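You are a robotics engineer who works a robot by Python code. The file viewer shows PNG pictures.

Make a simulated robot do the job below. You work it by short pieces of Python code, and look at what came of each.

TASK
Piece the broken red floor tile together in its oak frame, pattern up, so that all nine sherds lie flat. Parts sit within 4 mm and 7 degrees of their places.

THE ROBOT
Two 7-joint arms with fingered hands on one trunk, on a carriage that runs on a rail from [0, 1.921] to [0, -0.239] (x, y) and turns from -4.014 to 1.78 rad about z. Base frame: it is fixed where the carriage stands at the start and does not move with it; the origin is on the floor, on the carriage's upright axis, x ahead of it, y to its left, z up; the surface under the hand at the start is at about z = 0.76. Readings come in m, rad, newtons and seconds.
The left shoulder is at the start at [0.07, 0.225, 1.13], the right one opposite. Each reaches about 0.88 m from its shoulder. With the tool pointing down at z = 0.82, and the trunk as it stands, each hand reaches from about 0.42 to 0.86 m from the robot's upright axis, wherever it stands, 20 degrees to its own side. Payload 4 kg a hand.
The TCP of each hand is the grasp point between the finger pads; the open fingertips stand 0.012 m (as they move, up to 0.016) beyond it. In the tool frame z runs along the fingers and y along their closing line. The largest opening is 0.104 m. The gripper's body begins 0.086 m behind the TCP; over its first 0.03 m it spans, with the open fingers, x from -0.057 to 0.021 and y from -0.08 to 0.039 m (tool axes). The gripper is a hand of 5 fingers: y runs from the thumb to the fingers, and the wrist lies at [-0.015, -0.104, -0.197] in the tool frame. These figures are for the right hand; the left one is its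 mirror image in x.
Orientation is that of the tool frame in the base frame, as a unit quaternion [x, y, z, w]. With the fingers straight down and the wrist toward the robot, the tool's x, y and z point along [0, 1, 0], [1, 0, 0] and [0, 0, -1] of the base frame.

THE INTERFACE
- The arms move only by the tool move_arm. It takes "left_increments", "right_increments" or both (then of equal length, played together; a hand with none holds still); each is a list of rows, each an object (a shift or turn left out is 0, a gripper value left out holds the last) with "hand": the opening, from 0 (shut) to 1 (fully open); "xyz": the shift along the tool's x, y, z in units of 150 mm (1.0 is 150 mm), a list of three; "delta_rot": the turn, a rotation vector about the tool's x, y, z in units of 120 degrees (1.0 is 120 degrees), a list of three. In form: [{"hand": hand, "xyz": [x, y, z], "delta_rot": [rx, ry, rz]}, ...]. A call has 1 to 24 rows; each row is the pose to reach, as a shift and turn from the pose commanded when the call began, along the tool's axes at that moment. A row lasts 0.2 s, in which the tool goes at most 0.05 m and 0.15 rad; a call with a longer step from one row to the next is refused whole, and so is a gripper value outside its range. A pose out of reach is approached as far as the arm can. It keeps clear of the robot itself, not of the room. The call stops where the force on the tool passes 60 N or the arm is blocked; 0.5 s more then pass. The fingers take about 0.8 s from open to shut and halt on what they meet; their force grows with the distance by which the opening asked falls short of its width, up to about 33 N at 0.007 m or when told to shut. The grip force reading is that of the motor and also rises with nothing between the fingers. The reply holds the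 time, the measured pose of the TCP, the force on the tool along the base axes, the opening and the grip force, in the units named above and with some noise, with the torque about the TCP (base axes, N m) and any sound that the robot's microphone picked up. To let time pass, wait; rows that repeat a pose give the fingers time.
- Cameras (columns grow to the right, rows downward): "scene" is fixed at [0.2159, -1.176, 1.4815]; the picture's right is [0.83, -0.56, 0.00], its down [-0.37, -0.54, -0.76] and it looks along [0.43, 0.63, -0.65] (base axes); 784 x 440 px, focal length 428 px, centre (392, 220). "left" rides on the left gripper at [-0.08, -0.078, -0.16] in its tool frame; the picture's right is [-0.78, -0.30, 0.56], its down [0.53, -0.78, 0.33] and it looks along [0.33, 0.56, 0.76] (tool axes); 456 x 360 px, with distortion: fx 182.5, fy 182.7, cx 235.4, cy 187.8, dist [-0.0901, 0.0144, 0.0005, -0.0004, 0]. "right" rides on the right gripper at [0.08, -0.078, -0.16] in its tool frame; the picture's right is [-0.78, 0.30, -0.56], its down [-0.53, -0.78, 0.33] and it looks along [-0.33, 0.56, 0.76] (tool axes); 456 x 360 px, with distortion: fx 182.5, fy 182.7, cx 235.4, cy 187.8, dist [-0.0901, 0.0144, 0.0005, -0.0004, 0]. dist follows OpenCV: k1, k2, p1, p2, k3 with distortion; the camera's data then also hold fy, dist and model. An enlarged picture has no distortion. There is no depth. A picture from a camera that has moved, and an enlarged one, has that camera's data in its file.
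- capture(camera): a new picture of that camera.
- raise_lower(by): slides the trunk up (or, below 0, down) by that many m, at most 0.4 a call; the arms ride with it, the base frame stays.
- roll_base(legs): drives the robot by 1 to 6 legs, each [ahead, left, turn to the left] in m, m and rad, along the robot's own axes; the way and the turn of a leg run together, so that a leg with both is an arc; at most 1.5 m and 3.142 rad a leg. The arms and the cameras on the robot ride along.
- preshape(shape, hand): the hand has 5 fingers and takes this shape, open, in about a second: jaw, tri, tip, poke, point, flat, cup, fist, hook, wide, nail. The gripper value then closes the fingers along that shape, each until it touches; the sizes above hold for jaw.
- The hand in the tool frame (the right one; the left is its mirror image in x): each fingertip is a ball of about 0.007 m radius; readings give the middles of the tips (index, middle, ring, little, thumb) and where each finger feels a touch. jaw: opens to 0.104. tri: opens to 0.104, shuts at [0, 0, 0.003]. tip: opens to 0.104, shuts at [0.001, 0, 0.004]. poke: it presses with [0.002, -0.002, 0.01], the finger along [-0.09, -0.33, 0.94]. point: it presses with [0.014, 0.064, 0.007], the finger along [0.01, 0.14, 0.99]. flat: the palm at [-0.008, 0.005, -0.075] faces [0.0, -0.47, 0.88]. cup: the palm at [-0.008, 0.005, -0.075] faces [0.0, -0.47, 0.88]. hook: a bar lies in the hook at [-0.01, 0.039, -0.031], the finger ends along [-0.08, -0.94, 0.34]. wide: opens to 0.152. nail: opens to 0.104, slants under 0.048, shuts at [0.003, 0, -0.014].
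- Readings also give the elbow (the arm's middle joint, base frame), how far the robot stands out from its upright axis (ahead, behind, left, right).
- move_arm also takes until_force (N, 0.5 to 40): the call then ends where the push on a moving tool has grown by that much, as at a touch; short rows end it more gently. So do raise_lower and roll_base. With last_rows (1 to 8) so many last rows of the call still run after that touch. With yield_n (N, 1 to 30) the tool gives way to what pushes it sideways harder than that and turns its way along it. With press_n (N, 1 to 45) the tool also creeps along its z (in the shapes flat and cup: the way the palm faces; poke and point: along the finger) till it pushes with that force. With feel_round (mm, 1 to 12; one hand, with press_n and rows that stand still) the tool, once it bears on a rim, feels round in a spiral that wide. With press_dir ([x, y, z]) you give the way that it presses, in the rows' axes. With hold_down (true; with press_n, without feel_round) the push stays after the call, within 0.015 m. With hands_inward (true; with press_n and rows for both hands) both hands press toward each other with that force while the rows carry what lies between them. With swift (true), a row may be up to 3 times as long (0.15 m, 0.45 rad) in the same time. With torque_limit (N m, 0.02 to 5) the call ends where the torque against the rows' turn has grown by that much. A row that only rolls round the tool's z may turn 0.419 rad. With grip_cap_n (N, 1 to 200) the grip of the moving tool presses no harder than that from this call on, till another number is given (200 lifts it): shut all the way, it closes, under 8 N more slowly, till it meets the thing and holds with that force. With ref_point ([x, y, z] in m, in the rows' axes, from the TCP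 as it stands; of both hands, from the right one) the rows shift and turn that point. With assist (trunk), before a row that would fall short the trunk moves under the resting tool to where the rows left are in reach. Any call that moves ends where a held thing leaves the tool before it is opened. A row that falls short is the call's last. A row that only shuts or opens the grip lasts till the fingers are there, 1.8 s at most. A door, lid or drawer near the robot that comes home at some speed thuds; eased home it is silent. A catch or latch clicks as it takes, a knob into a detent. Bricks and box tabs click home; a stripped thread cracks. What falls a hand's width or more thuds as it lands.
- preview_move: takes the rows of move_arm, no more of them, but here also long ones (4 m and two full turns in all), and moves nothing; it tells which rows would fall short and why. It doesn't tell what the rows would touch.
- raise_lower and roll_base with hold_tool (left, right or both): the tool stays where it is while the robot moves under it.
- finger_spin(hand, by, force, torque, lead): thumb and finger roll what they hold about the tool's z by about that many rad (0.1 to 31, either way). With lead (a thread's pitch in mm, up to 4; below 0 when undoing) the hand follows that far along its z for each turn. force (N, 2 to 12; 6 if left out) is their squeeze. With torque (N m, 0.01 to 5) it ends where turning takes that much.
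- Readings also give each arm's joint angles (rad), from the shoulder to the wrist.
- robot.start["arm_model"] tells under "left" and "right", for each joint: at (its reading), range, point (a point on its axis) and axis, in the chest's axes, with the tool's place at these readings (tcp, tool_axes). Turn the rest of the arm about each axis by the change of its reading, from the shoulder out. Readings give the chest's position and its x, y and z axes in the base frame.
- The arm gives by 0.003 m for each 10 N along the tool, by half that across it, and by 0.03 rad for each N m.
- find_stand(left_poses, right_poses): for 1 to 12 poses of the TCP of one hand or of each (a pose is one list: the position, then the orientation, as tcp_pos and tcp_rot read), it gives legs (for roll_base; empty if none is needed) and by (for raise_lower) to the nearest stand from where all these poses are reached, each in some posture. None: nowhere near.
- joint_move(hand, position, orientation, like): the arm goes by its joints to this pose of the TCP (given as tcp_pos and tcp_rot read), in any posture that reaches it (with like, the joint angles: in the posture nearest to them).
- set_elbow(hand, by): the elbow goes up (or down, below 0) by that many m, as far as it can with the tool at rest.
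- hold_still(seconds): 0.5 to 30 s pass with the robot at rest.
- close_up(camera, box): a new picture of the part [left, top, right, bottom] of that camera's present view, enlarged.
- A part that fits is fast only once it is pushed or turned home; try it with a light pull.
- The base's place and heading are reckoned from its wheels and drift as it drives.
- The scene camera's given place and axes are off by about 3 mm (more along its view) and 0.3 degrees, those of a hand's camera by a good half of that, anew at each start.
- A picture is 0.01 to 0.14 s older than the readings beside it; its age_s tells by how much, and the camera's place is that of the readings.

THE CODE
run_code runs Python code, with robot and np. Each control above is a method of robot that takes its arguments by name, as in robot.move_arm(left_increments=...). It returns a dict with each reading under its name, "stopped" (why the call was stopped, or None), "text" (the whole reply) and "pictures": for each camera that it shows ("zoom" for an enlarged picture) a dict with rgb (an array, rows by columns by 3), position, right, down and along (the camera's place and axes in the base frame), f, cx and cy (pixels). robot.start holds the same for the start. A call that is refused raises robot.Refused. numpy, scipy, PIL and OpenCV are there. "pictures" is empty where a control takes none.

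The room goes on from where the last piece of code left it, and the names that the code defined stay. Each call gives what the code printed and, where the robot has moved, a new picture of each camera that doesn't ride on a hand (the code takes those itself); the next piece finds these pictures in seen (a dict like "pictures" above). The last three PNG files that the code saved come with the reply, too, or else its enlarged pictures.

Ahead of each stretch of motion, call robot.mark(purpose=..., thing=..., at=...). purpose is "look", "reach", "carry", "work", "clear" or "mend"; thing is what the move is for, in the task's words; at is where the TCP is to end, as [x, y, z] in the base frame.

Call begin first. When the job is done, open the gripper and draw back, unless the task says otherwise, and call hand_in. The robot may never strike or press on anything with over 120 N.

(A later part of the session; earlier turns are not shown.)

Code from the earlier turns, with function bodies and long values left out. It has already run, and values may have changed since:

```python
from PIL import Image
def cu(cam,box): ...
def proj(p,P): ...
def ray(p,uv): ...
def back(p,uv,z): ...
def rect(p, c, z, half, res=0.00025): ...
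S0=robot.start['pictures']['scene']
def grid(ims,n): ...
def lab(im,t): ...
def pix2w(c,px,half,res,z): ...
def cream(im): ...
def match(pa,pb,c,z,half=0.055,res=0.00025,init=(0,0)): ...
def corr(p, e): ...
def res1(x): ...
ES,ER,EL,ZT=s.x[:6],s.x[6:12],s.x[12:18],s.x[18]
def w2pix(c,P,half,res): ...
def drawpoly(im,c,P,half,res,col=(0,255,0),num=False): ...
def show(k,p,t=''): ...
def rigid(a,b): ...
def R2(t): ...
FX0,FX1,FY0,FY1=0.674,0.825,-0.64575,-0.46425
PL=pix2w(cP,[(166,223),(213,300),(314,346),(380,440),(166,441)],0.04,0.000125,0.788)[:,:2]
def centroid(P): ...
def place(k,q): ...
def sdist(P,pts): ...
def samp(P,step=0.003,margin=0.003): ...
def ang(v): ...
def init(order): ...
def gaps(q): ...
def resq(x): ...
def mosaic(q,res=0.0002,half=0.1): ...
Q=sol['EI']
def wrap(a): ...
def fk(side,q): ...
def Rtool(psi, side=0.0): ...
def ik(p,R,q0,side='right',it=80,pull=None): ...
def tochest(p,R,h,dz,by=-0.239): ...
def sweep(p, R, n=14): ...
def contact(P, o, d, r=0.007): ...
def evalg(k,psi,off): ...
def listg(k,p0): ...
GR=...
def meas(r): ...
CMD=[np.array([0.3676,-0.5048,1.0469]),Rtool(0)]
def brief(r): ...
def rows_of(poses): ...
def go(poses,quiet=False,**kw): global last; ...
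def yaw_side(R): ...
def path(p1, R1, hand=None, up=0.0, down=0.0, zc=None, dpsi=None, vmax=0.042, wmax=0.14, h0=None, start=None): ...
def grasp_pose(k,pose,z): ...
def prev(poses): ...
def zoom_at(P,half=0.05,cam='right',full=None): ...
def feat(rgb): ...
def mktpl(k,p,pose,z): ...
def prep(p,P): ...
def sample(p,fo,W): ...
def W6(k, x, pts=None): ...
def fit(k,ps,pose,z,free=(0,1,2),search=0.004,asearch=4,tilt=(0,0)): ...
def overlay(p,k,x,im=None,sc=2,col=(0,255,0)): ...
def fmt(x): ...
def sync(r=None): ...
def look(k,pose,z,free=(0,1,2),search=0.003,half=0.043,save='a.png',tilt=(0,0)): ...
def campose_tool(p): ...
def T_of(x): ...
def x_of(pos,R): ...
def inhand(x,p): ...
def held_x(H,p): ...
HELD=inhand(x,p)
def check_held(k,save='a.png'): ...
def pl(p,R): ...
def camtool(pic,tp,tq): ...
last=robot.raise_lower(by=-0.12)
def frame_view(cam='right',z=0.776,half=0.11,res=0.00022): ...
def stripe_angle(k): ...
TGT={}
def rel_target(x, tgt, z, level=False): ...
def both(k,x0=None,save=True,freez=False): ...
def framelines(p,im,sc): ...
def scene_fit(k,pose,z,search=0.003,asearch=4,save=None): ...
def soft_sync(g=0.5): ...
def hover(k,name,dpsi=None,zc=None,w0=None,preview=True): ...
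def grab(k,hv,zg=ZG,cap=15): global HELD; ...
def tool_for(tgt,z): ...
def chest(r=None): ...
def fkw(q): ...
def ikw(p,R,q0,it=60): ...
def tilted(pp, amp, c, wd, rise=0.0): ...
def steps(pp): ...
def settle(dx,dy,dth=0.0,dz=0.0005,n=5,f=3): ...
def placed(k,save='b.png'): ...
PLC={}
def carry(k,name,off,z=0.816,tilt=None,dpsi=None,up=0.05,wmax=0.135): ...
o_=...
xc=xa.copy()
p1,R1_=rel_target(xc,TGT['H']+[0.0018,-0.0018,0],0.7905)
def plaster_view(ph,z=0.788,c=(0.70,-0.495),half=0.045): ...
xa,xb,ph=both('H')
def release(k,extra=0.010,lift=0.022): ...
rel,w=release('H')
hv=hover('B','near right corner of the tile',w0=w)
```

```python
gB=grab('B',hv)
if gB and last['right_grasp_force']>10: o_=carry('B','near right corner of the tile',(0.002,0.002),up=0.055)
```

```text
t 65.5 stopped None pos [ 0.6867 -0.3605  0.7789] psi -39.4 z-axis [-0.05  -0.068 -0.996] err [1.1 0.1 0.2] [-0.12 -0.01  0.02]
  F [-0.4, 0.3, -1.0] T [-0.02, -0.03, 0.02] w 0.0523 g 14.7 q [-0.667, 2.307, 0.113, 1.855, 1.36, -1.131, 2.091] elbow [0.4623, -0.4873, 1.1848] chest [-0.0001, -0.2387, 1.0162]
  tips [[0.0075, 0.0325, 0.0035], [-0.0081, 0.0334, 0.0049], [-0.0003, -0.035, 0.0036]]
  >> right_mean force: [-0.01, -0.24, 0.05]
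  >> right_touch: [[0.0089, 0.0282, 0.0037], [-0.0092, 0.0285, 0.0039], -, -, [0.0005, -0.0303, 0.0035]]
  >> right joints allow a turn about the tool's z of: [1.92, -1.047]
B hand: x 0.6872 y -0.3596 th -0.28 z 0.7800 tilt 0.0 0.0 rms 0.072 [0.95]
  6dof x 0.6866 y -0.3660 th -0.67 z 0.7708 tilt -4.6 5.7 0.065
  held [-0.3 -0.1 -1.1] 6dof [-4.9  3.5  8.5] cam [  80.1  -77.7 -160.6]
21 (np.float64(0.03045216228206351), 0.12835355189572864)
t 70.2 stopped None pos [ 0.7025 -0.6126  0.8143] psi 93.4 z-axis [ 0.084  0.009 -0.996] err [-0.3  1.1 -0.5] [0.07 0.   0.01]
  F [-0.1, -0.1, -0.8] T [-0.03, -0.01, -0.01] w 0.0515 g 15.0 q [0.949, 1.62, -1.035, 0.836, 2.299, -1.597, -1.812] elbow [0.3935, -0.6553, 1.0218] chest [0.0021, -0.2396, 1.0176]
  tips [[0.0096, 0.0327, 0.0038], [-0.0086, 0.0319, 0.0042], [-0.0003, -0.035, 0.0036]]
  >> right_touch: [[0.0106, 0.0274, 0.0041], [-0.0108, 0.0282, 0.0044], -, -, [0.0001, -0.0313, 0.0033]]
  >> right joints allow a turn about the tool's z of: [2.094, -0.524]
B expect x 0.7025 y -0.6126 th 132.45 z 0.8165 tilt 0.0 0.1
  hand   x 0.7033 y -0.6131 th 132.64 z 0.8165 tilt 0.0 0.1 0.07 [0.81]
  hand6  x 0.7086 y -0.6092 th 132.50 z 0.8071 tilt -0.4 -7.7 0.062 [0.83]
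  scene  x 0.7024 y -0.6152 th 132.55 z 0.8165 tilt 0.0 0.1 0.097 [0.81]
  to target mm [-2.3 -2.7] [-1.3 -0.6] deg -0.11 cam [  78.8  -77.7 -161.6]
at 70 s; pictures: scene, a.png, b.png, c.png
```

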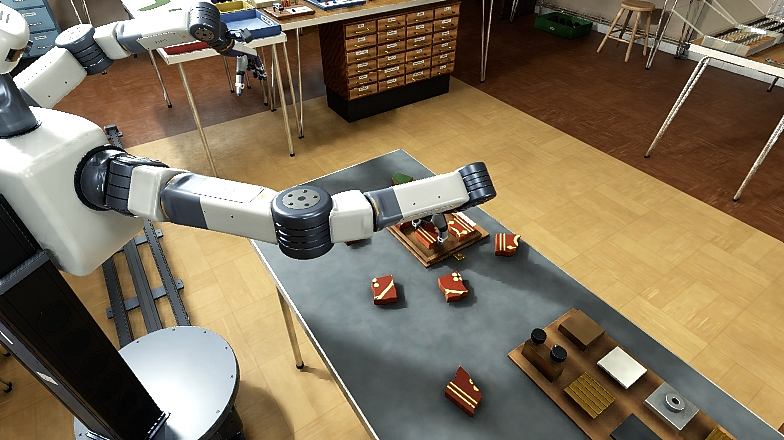

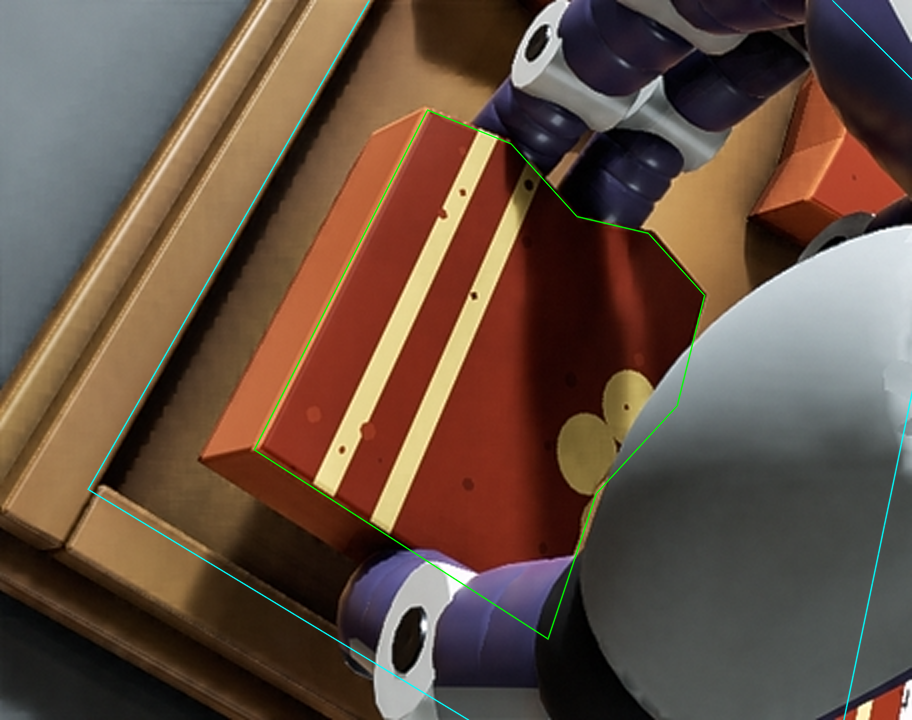

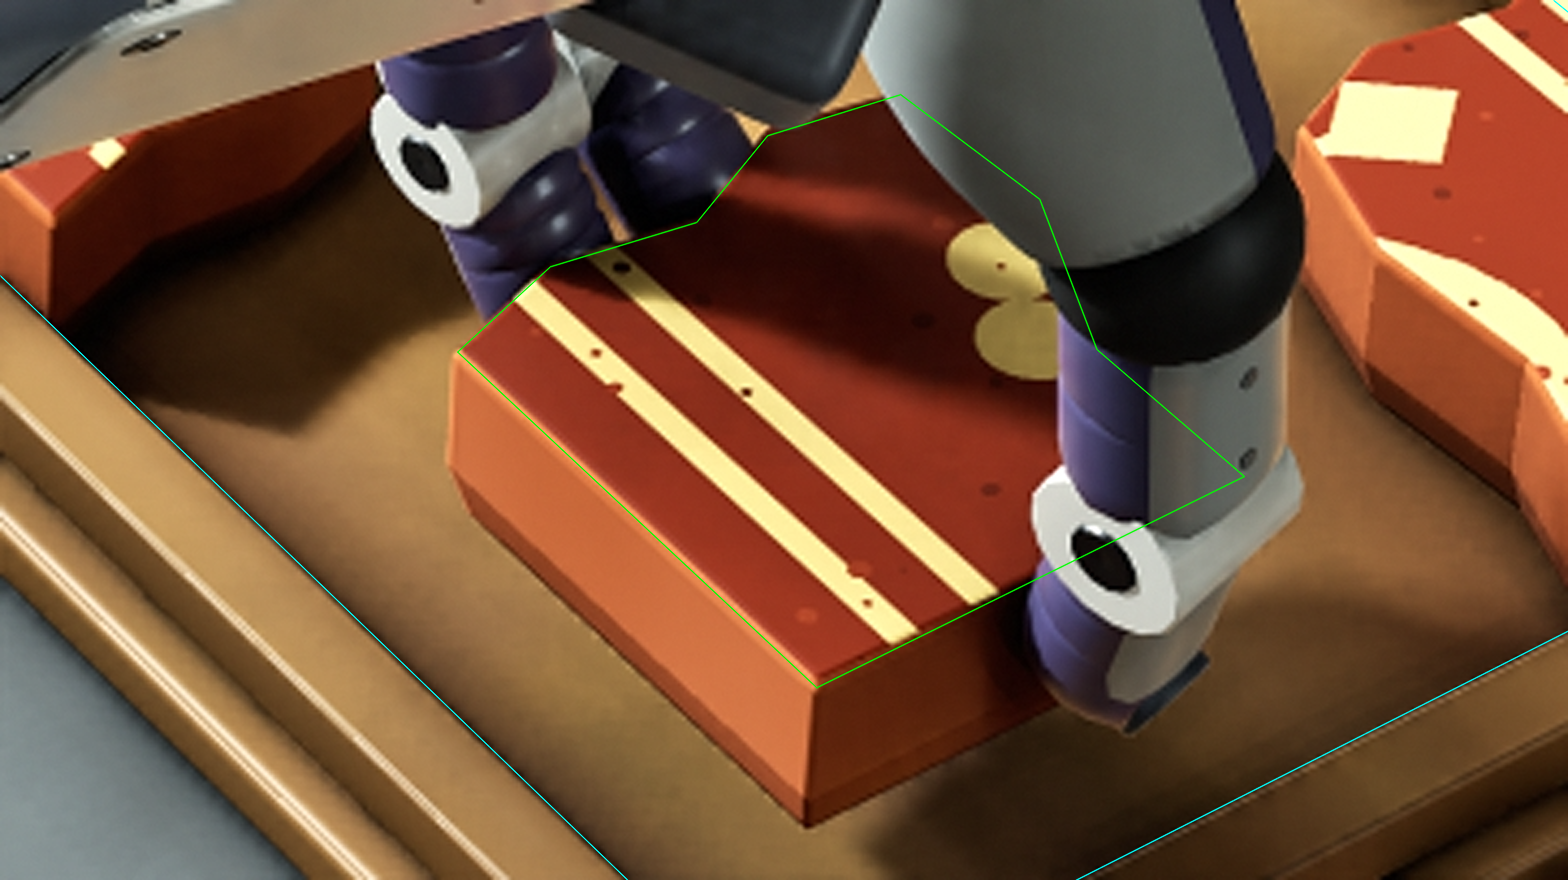

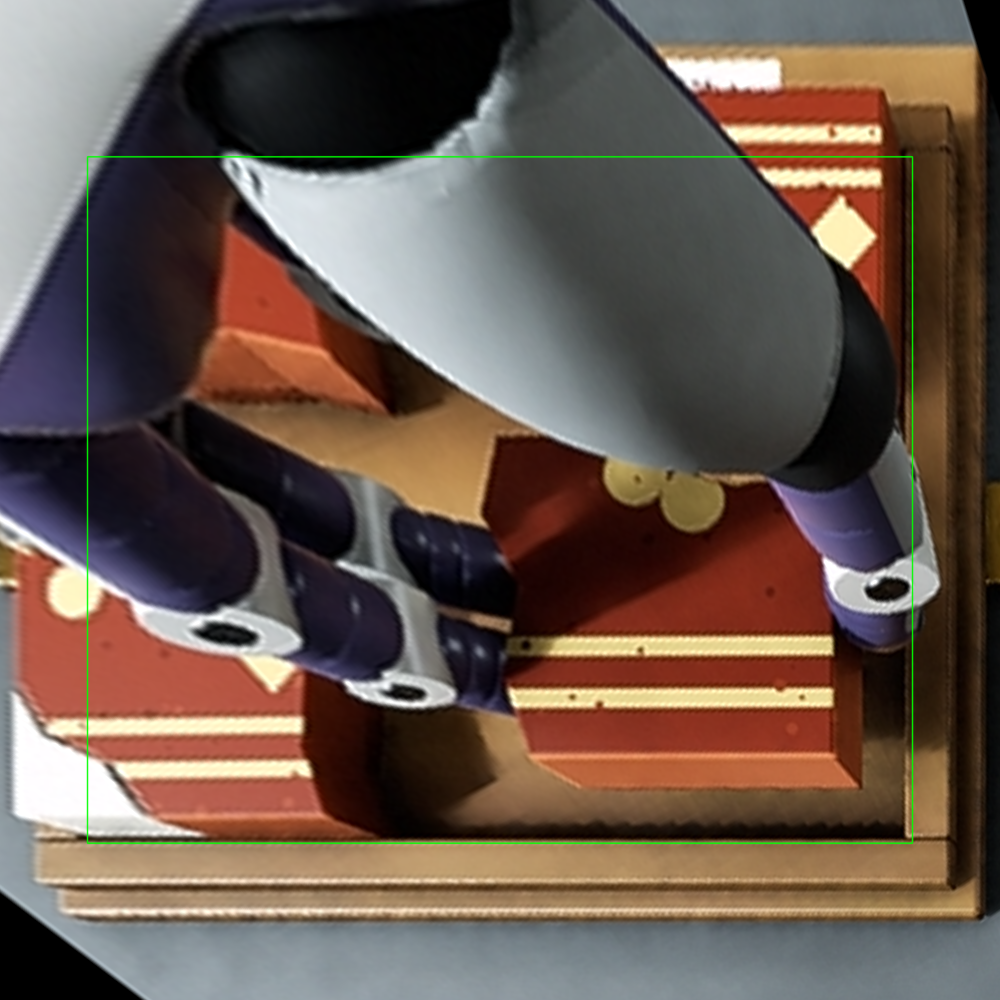

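```python
xa,xb,ph=o_
def lower(k,xa,to,off,dth=None,z=0.7905,zfrom=None,f=4):
    xc=xa.copy(); xc[:2]=TGT[k][:2]-np.array(to)/1000
    if dth is not None: xc[2]=TGT[k][2]-np.radians(dth)
    if zfrom is not None: xc[3]=zfrom
    p1,R1_=rel_target(xc,TGT[k]+[off[0]/1000,off[1]/1000,0],z)
    go(path(p1,R1_,down=min(0.016,(xc[3]-z)*0.6),vmax=0.012),until_force=f)
    out=both(k); pf,im=frame_view(); Image.fromarray(im).save('c.png'); return out
o_=lower('B',xa,(-1.3,-0.9),(1.8,1.8),zfrom=0.816)
```

```text
t 71.8 stopped None pos [ 0.7033 -0.6127  0.7895] psi 93.2 z-axis [ 0.08   0.008 -0.997] err [ 0.1 -0.3  0.4] [ 0.04  0.23 -0.11]
  F [-0.7, 0.7, -0.8] T [0.01, 0.03, 0.03] w 0.0515 g 15.1 q [0.908, 1.609, -1.087, 0.831, 2.36, -1.539, -1.857] elbow [0.3957, -0.6484, 1.0186] chest [0.0022, -0.2396, 1.0176]
  tips [[0.0096, 0.0327, 0.0038], [-0.0086, 0.0319, 0.0042], [-0.0003, -0.035, 0.0036]]
  >> right_touch: [[0.0101, 0.0275, 0.0037], [-0.0113, 0.0276, 0.0039], -, -, [-0.0006, -0.0305, 0.0035]]
  >> right joints allow a turn about the tool's z of: [2.269, -0.698]
B expect x 0.7032 y -0.6148 th 132.41 z 0.7902 tilt 0.0 0.2
  hand   x 0.7040 y -0.6152 th 132.58 z 0.7902 tilt 0.0 0.2 0.069 [0.78]
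  hand6  x 0.7087 y -0.6117 th 132.29 z 0.7818 tilt -0.8 -6.5 0.063 [0.79]
  scene  x 0.7035 y -0.6140 th 132.53 z 0.7902 tilt 0.0 0.2 0.086 [0.75]
  to target mm [-3.  -0.6] [-2.5 -1.8] deg -0.06 cam [  79.2  -79.9 -160. ]
at 72 s; pictures: scene, a.png, b.png, c.png
```

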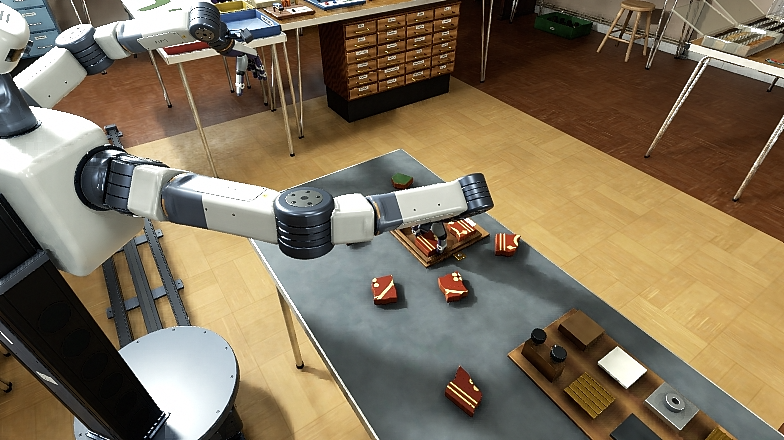

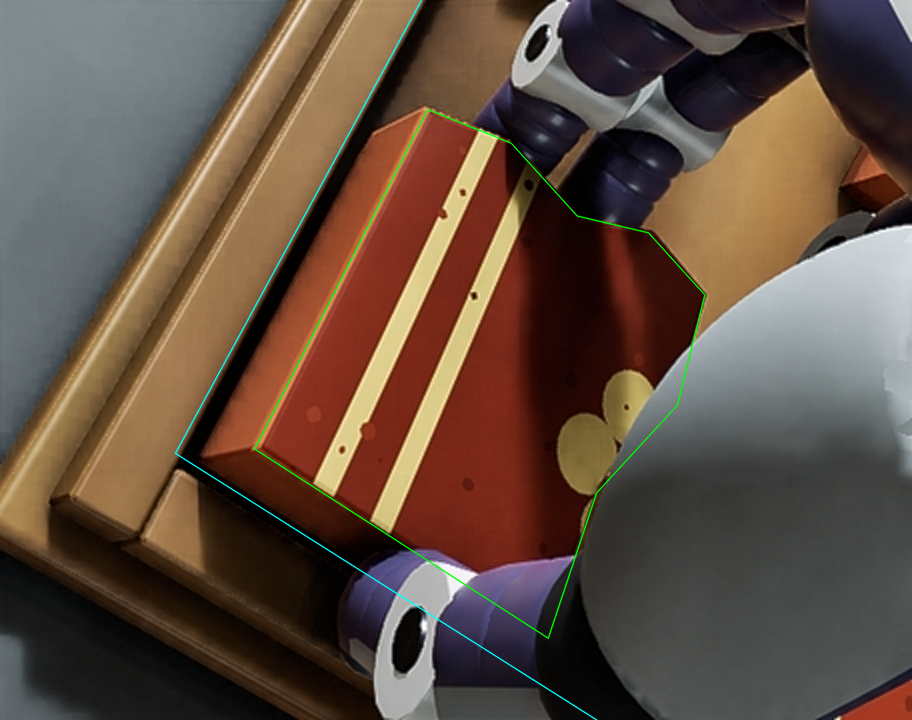

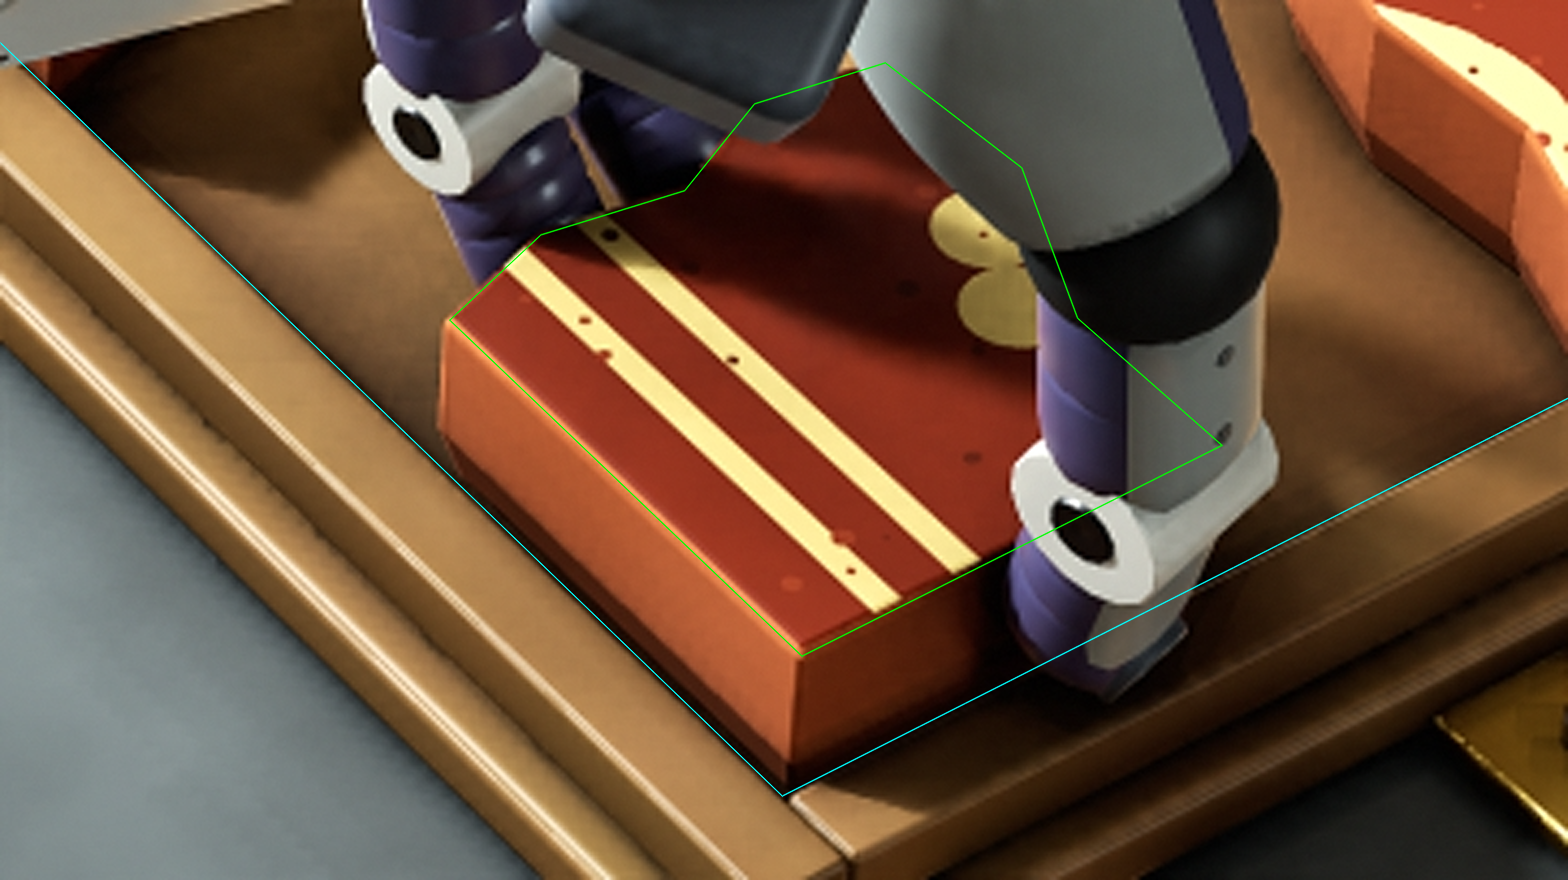

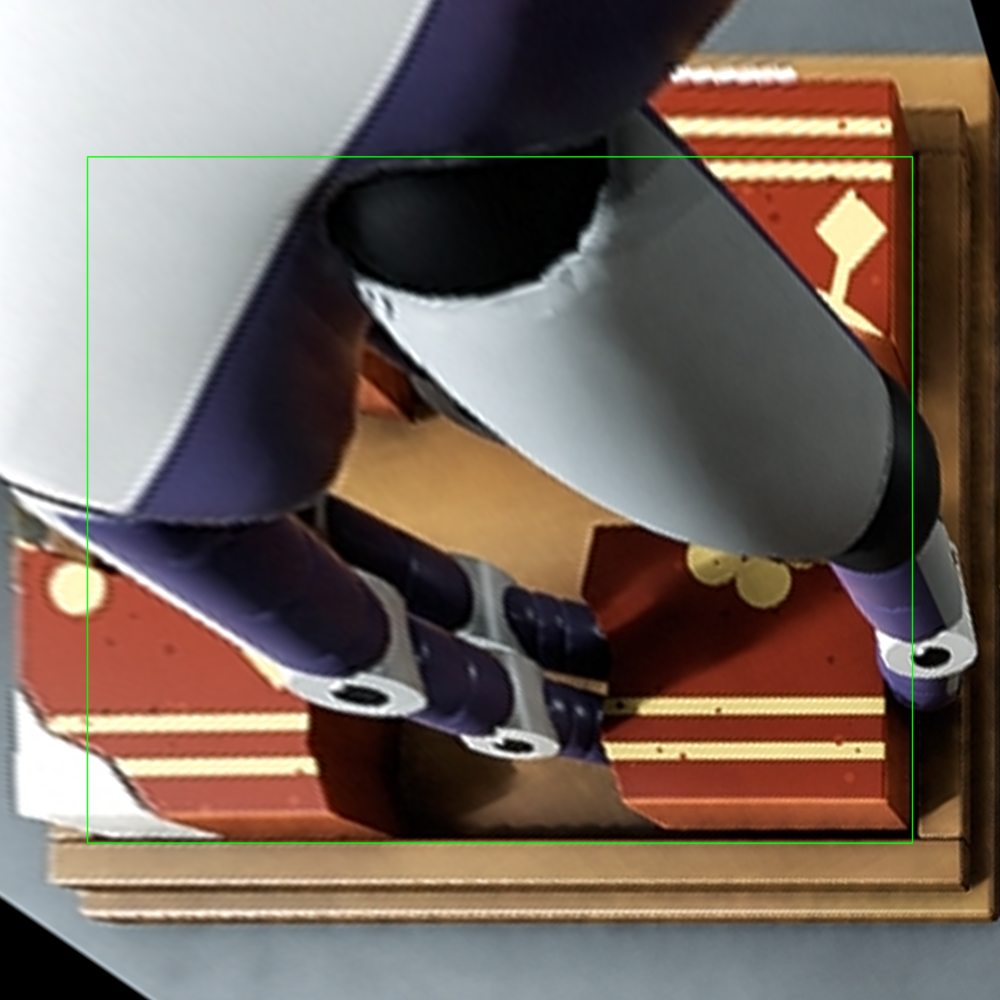

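```python
settle(-2.2,-1.7,0.0,dz=0.0007)
xa,xb,ph=both('B')
listg('D',90); listg('F',88)
```

```text
t 73.5 stopped stopped in row 6 (right hand): the force on the tool changed by as much as was asked; the commanded pose now lies on the row's line, as far along as the tool got pos [ 0.703  -0.6144  0.7872] psi 93.2 z-axis [ 0.08   0.008 -0.997] err [0. 0. 0.] [0. 0. 0.]
  F [1.7, -0.2, 0.6] T [-0.05, 0.01, -0.05] w 0.0515 g 15.3 q [0.901, 1.616, -1.096, 0.836, 2.372, -1.532, -1.862] elbow [0.3968, -0.6523, 1.0223] chest [0.0021, -0.2395, 1.0176]
  tips [[0.0077, 0.0322, 0.0036], [-0.0086, 0.0319, 0.0042], [-0.0003, -0.035, 0.0036]]
  >> right_touch: [[0.0091, 0.028, 0.0045], [-0.0107, 0.0275, 0.0042], -, -, [-0.0001, -0.0304, 0.0036]]
  >> right joints allow a turn about the tool's z of: [2.269, -0.698]
  >> stopped in row 6 (right hand): the force on the tool changed by as much as was asked; the commanded pose now lies on the row's line, as far along as the tool got
B expect x 0.7014 y -0.6146 th 132.26 z 0.7905 tilt 0.0 0.2
  hand   x 0.7026 y -0.6150 th 132.49 z 0.7905 tilt 0.0 0.2 0.066 [0.86]
  hand6  x 0.7076 y -0.6112 th 132.34 z 0.7816 tilt -0.5 -6.4 0.06 [0.88]
  scene  x 0.7007 y -0.6167 th 132.50 z 0.7905 tilt 0.0 0.2 0.107 [0.72]
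  to target mm [-1.6 -0.8] [0.3 1. ] deg 0.04 cam [  80.6  -77.7 -162.7]
D 90
     [11.4, 90.0, -5.0, 0.0, 20.0, -14.0, -0.1, 54.9]
     [12.1, 92.0, -5.0, -2.0, 18.0, -16.0, -0.2, 54.9]
     [12.9, 88.0, -5.0, 2.0, 22.0, -12.0, 0.1, 55.0]
     [13.2, 94.0, -5.0, -4.0, 16.0, -18.0, -0.2, 55.0]
F 88
     [5.9, 90.0, 0.0, 7.0, -1.0, -1.0, 0.3, 61.2]
     [7.0, 88.0, 0.0, 9.0, 1.0, 1.0, -0.3, 61.3]
     [7.9, 92.0, 0.0, 5.0, -3.0, -3.0, 0.9, 61.0]
     [9.9, 94.0, 0.0, 3.0, -5.0, -5.0, 1.5, 61.0]
at 73 s; pictures: scene, a.png, b.png
```

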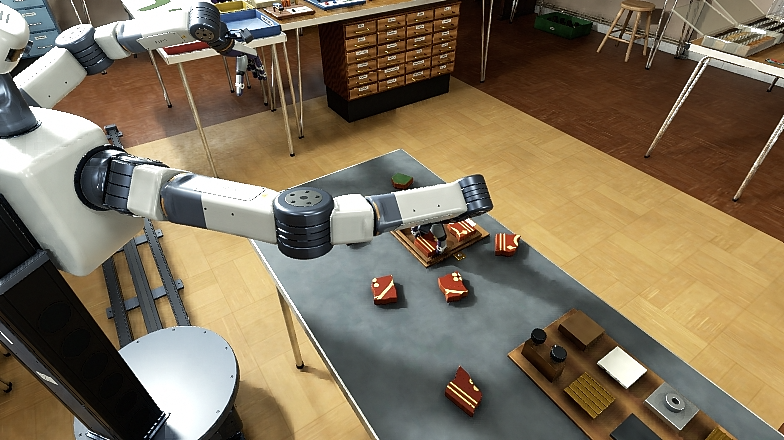

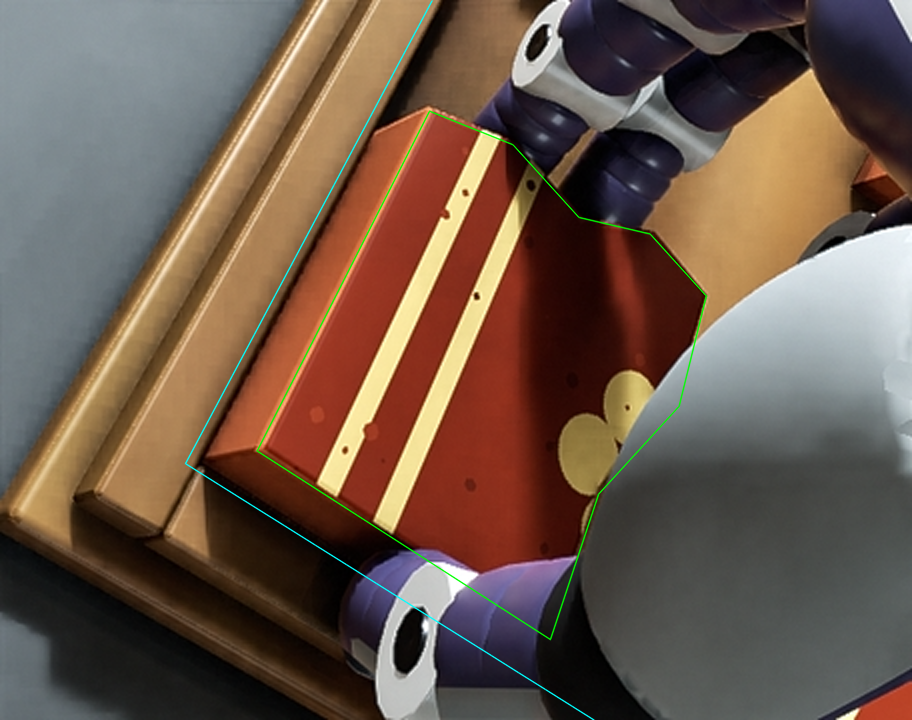

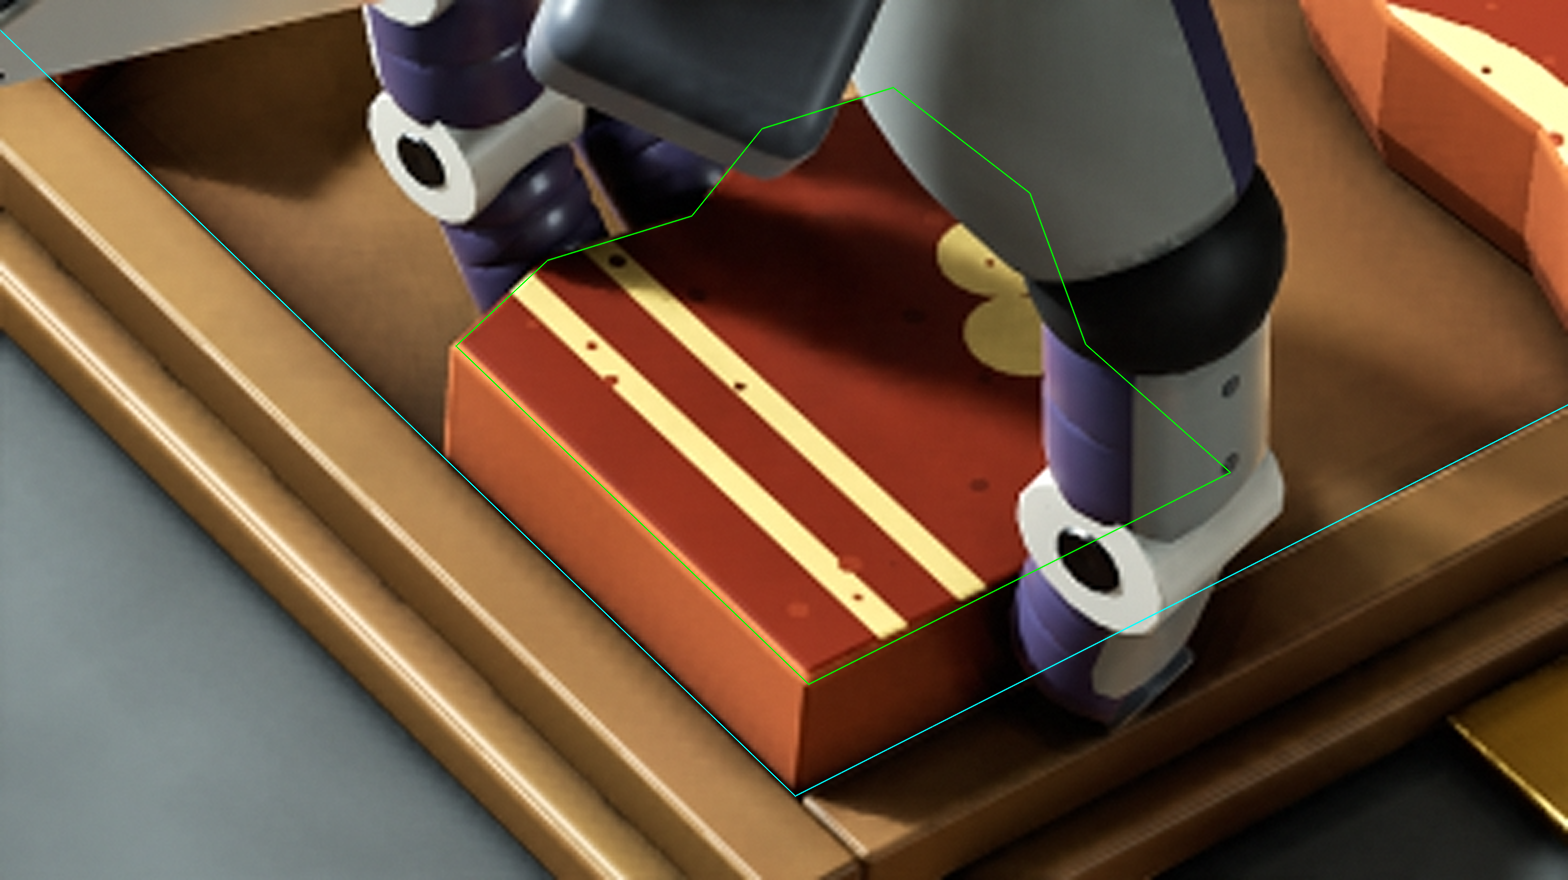

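```python
def feat(rgb):
    im=rgb.astype(np.float32)+1; r_,g_,b_=im[...,0],im[...,1],im[...,2]
    f=np.clip((g_/r_-0.52)/0.3,0,1)
    ok=((r_>b_*1.17+4)|((r_>250)&(b_<232)))&(r_>g_*0.95)&(r_>35)
    return f,ok
GR['F']=(90,0.0,3,61.2)
rel,w=release('B'); go(rel)
hv=hover('F','middle left of the tile',w0=w)
for k in 'CAHB':
    try: placed(k,'b.png' if k=='B' else None)
    except Exception as ex: print(k,'hidden')
```

```text
t 75.5 stopped None pos [ 0.701  -0.6139  0.8108] psi 93.4 z-axis [ 0.082  0.004 -0.997] err [-2.   0.5  1.6] [-0.23 -0.12  0.22]
  F [-0.2, 0.1, -0.3] T [-0.02, 0.0, 0.01] w 0.0664 g 0.1 q [0.929, 1.625, -1.044, 0.843, 2.32, -1.58, -1.82] elbow [0.3934, -0.6528, 1.0256] chest [0.0019, -0.2394, 1.0176]
  tips [[0.0088, 0.0406, 0.0037], [-0.0088, 0.0414, 0.0033], [0.0004, -0.0418, 0.0035]]
  >> right joints allow a turn about the tool's z of: [2.094, -0.524]
t 77.3 stopped None pos [ 0.5381 -0.6668  0.8051] psi 73.0 z-axis [ 0.049 -0.013 -0.999] err [-0.8  0.4 -0.1] [0.11 0.09 0.02]
  F [-0.6, -0.2, -0.6] T [0.0, 0.03, 0.03] w 0.078 g 0.1 q [1.175, 2.238, -1.578, 1.527, 2.52, -1.183, -1.655] elbow [0.2098, -0.7091, 1.0928] chest [0.0003, -0.2399, 1.0179]
  tips [[0.0092, 0.0462, 0.0044], [-0.0081, 0.0467, 0.0036], [0.0006, -0.0469, 0.0033]]
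  >> right joints allow a turn about the tool's z of: [1.92, -1.92]
F hand: x 0.5405 y -0.6657 th -0.04 z 0.7800 tilt 0.0 0.0 rms 0.040 [1.0]
  scene: x 0.5388 y -0.6667 th -0.14 z 0.7800 tilt 0.0 0.0 0.073 [0.49]  model [ 0.5389 -0.6672  0.    ]
  delta mm [  3.1   1.5 -25.2] cam [  79.4  -78.4 -159.7] cam-cmd [-1.  -0.2 -0.8]
C placed x 0.7985 y -0.4953 th -250.91 z 0.7880 tilt 0.0 0.0 0.023 [1.0] from aim [-0.8 -0.7] from nominal [0.3 0.7] -0.0
A placed x 0.8010 y -0.6143 th -146.81 z 0.7880 tilt 0.0 0.0 0.091 [1.0] from aim [0.1 1.1] from nominal [ 1.  -0.2] -0.3
H placed x 0.7020 y -0.4976 th 102.53 z 0.7880 tilt 0.0 0.0 0.012 [0.84] from aim [-0.2  0. ] from nominal [-0.8  0.2] 0.3
B placed x 0.7009 y -0.6163 th 132.77 z 0.7880 tilt 0.0 0.0 0.108 [0.82] from aim [-0.1 -0.5] from nominal [-1. -2.] 0.2
at 77 s; pictures: scene, a.png, b.png
```

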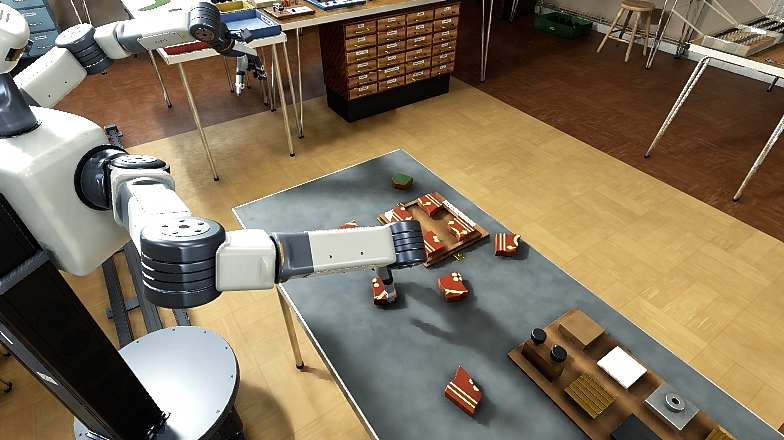

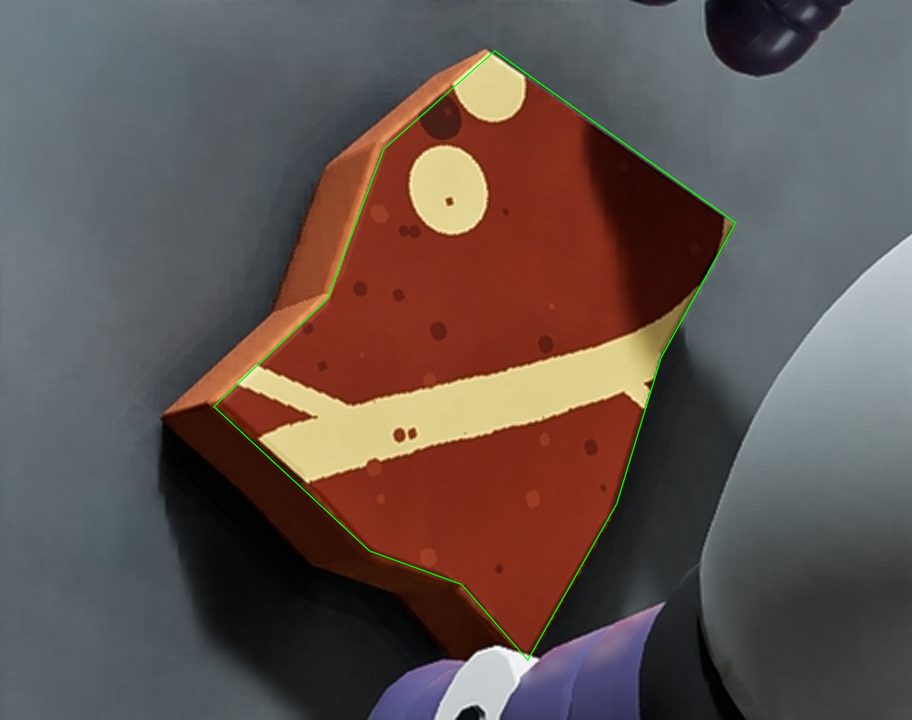

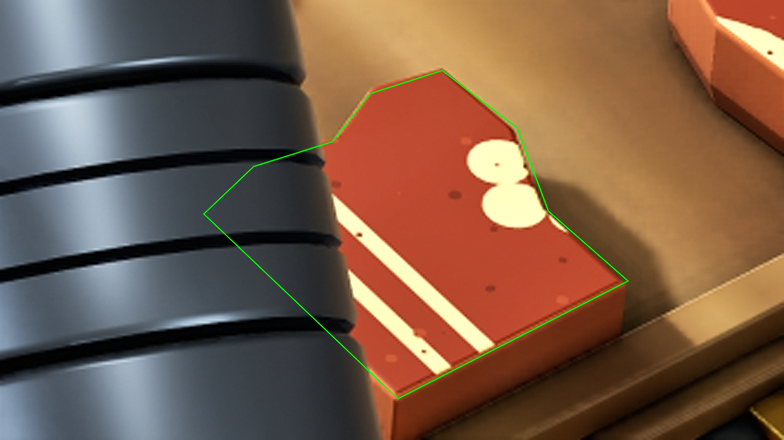

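```python
from scipy.optimize import minimize
def clear(k,q,wall=True):
    P=place(k,q); pts=samp(P,0.002,0.00005); o={}
    for j in PLC:
        if j==k: continue
        Pj=place(j,PLC[j]); d=min(sdist(Pj,pts).min(),sdist(P,Pj).min())
        if d<0.008: o[j]=d
    dw=min(P[:,0].min()-FX0,FX1-P[:,0].max(),P[:,1].min()-FY0,FY1-P[:,1].max())
    if wall and dw<0.008: o['wall']=dw
    return o
def slot(k,wallgap=None):
    def c(y):
        q=Q[k]+y*[1e-3,1e-3,0.02]; o=clear(k,q); v=np.array([d for j,d in o.items() if j!='wall'])*1000
        s=np.log(np.exp(-v*4).sum())/4
        if wallgap is not None: s+=2*(o['wall']*1000-wallgap)**2
        return s+0.3*((q[2]-TGT0[k][2])/0.02)**2
    s=minimize(c,np.zeros(3),method='Nelder-Mead',options={'initial_simplex':np.vstack([np.zeros(3),np.eye(3)*0.7]),'xatol':0.02,'fatol':0.005})
    q=Q[k]+s.x*[1e-3,1e-3,0.02]
    print(k,'slot from nominal',np.round(s.x[:2],2),round(np.degrees(q[2]-Q[k][2]),2),{j:round(d*1000,2) for j,d in clear(k,q).items()}); return q
TGT0={k:v.copy() for k,v in TGT.items()}
SL={'F':slot('F',1.6)}; TGT['F']=slot('F',0.5)
def register(k,neigh,save=True):
    f=robot.capture(camera='right')['pictures']['right']; obs_=[]
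    for j in neigh:
        try:
            p=zoom_at([*PLC[j][:2],0.788],0.04,full=f); pc=corr(p,ER)
            x,e,o=fit(j,pc,PLC[j],0.788,search=0.003,asearch=0)
        except Exception as ex: print('  ',j,'not seen'); continue
        d=(x[:2]-PLC[j][:2])*1000; v=(PLC[j][:2]-pc['position'][:2])/(pc['position'][2]-0.788)
        print('  ',j,'seen off by',np.round(d,2),'deg %.2f'%np.degrees(wrap(x[2]-PLC[j][2])),'rms %.3f'%e,o,'slope',np.round(v,2))
        if o[0]>0.35 and e<0.16: obs_.append((d,v,o[0],wrap(x[2]-PLC[j][2])))
    # camera error e (reported minus true): d = e_xy + v*e_z
    _,Rt=meas(last); pr=(f['position']-(np.array(last['right_tcp_pos'])+Rt@np.array([0.08,-0.078,-0.16])))*1000
    A=[np.eye(3)/np.array([1.5,1.5,0.9])[:,None]]; b=[pr*0.8/np.array([1.5,1.5,0.9])]
    for d,v,w_,_ in obs_: A.append(np.array([[1,0,v[0]],[0,1,v[1]]])/0.3*w_); b.append(d/0.3*w_)
    e=np.linalg.lstsq(np.vstack(A),np.concatenate(b),rcond=None)[0]; print('   camera error',np.round(e,2),'prior',np.round(pr,2))
    x0=held_x(HELD,f); p=zoom_at([x0[0],x0[1],x0[3]],0.05,full=f); pc=corr(p,ER); pc['position']=pc['position']-e/1000
    x0[[0,1,3]]-=e/1000
    xa,er,o=fit(k,pc,x0[:3],x0[3],search=0.002,asearch=2,tilt=x0[4:]); print('  held ',fmt(xa),round(er,3),o)
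    zs=corr(zoom_at([x0[0],x0[1],x0[3]-0.01],0.06,'scene',S0),ES)
    try:
        xb,er,o=fit(k,zs,xa[:3],x0[3],search=0.002,asearch=2,tilt=x0[4:]); print('  scene',fmt(xb),round(er,3),o)
    except Exception as ex: xb=xa; print('  scene: not seen')
    for nm,T_ in (('slot',SL[k]),('aim',TGT[k])): print('  to',nm,np.round((T_[:2]-xa[:2])*1000,1),np.round((T_[:2]-xb[:2])*1000,1),'deg',round(np.degrees(wrap(T_[2]-xa[2])),2),round(np.degrees(wrap(T_[2]-xb[2])),2))
    if save:
        for nm,p_,x_ in (('a.png',pc,xa),('b.png',zs,xb)):
            im=framelines(p_,overlay(p_,k,x_),2)
            for j in neigh: overlay(p_,j,[*PLC[j],0.788,0,0],im,col=(255,0,255))
            Image.fromarray(im).save(nm)
    return xa,xb
def carry2(k,name,neigh,z=0.814,tilt=None,dpsi=None,up=0.05,wmax=0.135):
    p1,R1_=tool_for(SL[k],z)
    pp=path(p1,R1_,up=up,down=0.015,dpsi=dpsi,wmax=wmax)
    if tilt: pp=tilted(pp,*tilt)
    print(len(pp),steps(pp))
    t=robot.preview_move(right_increments=rows_of(pp[-23:]+[(p1-[0,0,z-0.787],R1_,None)]))['text']
    if 'every row' not in t or steps(pp)[1]>0.15: print(t); return None
    robot.mark(purpose='carry',thing='red sherd (%s)'%name,at=[float(v) for v in tool_for(TGT[k],0.788)[0]])
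    go(pp); soft_sync(0.4)
    return register(k,neigh)
gF=grab('F',hv)
if gF and last['right_grasp_force']>10: o_=carry2('F','middle left of the tile','HCB',up=0.055)
```

```text
F slot from nominal [-0.37 -0.24] 0.95 {'C': np.float64(1.29), 'H': np.float64(1.3), 'wall': np.float64(1.6)}
F slot from nominal [-0.44  0.86] 0.96 {'C': np.float64(1.32), 'H': np.float64(1.32), 'wall': np.float64(0.49)}
t 79.6 stopped None pos [ 0.5413 -0.6669  0.7788] psi 73.0 z-axis [ 0.048 -0.015 -0.999] err [-0.3 -1.4 -0.7] [-0.05  0.12  0.16]
  F [-0.5, -0.2, 0.1] T [-0.03, 0.0, -0.03] w 0.0556 g 14.5 q [1.206, 2.206, -1.646, 1.517, 2.515, -1.141, -1.681] elbow [0.2165, -0.7122, 1.0826] chest [0.0004, -0.2405, 1.0182]
  tips [[0.0085, 0.0349, 0.0035], [-0.0078, 0.0357, 0.0041], [-0.0003, -0.0366, 0.0035]]
  >> right_mean force: [0.04, 0.1, -0.14]
  >> right_touch: [[0.0083, 0.0301, 0.004], [-0.007, 0.0296, 0.0039], -, -, [0.0005, -0.0312, 0.0026]]
  >> right joints allow a turn about the tool's z of: [2.094, -1.92]
F hand: x 0.5404 y -0.6680 th -0.32 z 0.7800 tilt 0.0 0.0 rms 0.045 [0.84]
  6dof x 0.5397 y -0.6683 th -0.36 z 0.7809 tilt 0.1 0.7 0.042
  held [-0.4 -0.4 -0.6] 6dof [-0.1 -0.7 -1.2] cam [  80.1  -78.7 -161.4]
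10 (np.float64(0.03936655463015538), 0.047610096894733375)
t 82.2 stopped None pos [ 0.7493 -0.4953  0.8135] psi 91.5 z-axis [ 0.054 -0.007 -0.999] err [-0.5  1.   0.2] [-0.29 -0.09  0.07]
  F [-0.4, 0.0, -0.4] T [-0.01, -0.01, 0.0] w 0.0544 g 15.2 q [1.115, 1.435, -1.026, 0.937, 2.098, -1.508, -1.51] elbow [0.4352, -0.6158, 1.0022] chest [-0.0004, -0.2393, 1.0186]
  tips [[0.0079, 0.0335, 0.004], [-0.0087, 0.0339, 0.0042], [-0.0003, -0.0364, 0.003]]
  >> right_touch: [[0.0073, 0.0302, 0.0039], [-0.0088, 0.0285, 0.0043], -, -, [-0.0003, -0.0315, 0.0032]]
  >> right joints allow a turn about the tool's z of: [4.538, -0.698]
   H seen off by [2.28 0.37] deg 0.23 rms 0.021 [1.0] slope [0.21 0.42]
   C seen off by [ -5.41 -12.47] deg -24.96 rms 0.489 [0.24] slope [0.74 0.43]
   B seen off by [2.85 0.17] deg -0.00 rms 0.070 [0.93] slope [ 0.2  -0.23]
   camera error [2.44 0.22 0.36] prior [ 0.9  -0.8   0.37]
  held  x 0.7474 y -0.4973 th 17.65 z 0.8139 tilt -0.3 -0.2 0.04 [0.93]
  scene x 0.7474 y -0.4974 th 17.32 z 0.8139 tilt -0.3 -0.2 0.043 [0.84]
  to slot [2.8 0.6] [2.7 0.7] deg 0.34 0.67
  to aim [2.7 1.7] [2.6 1.8] deg 0.34 0.67
at 82 s; pictures: scene, a.png, b.png
```

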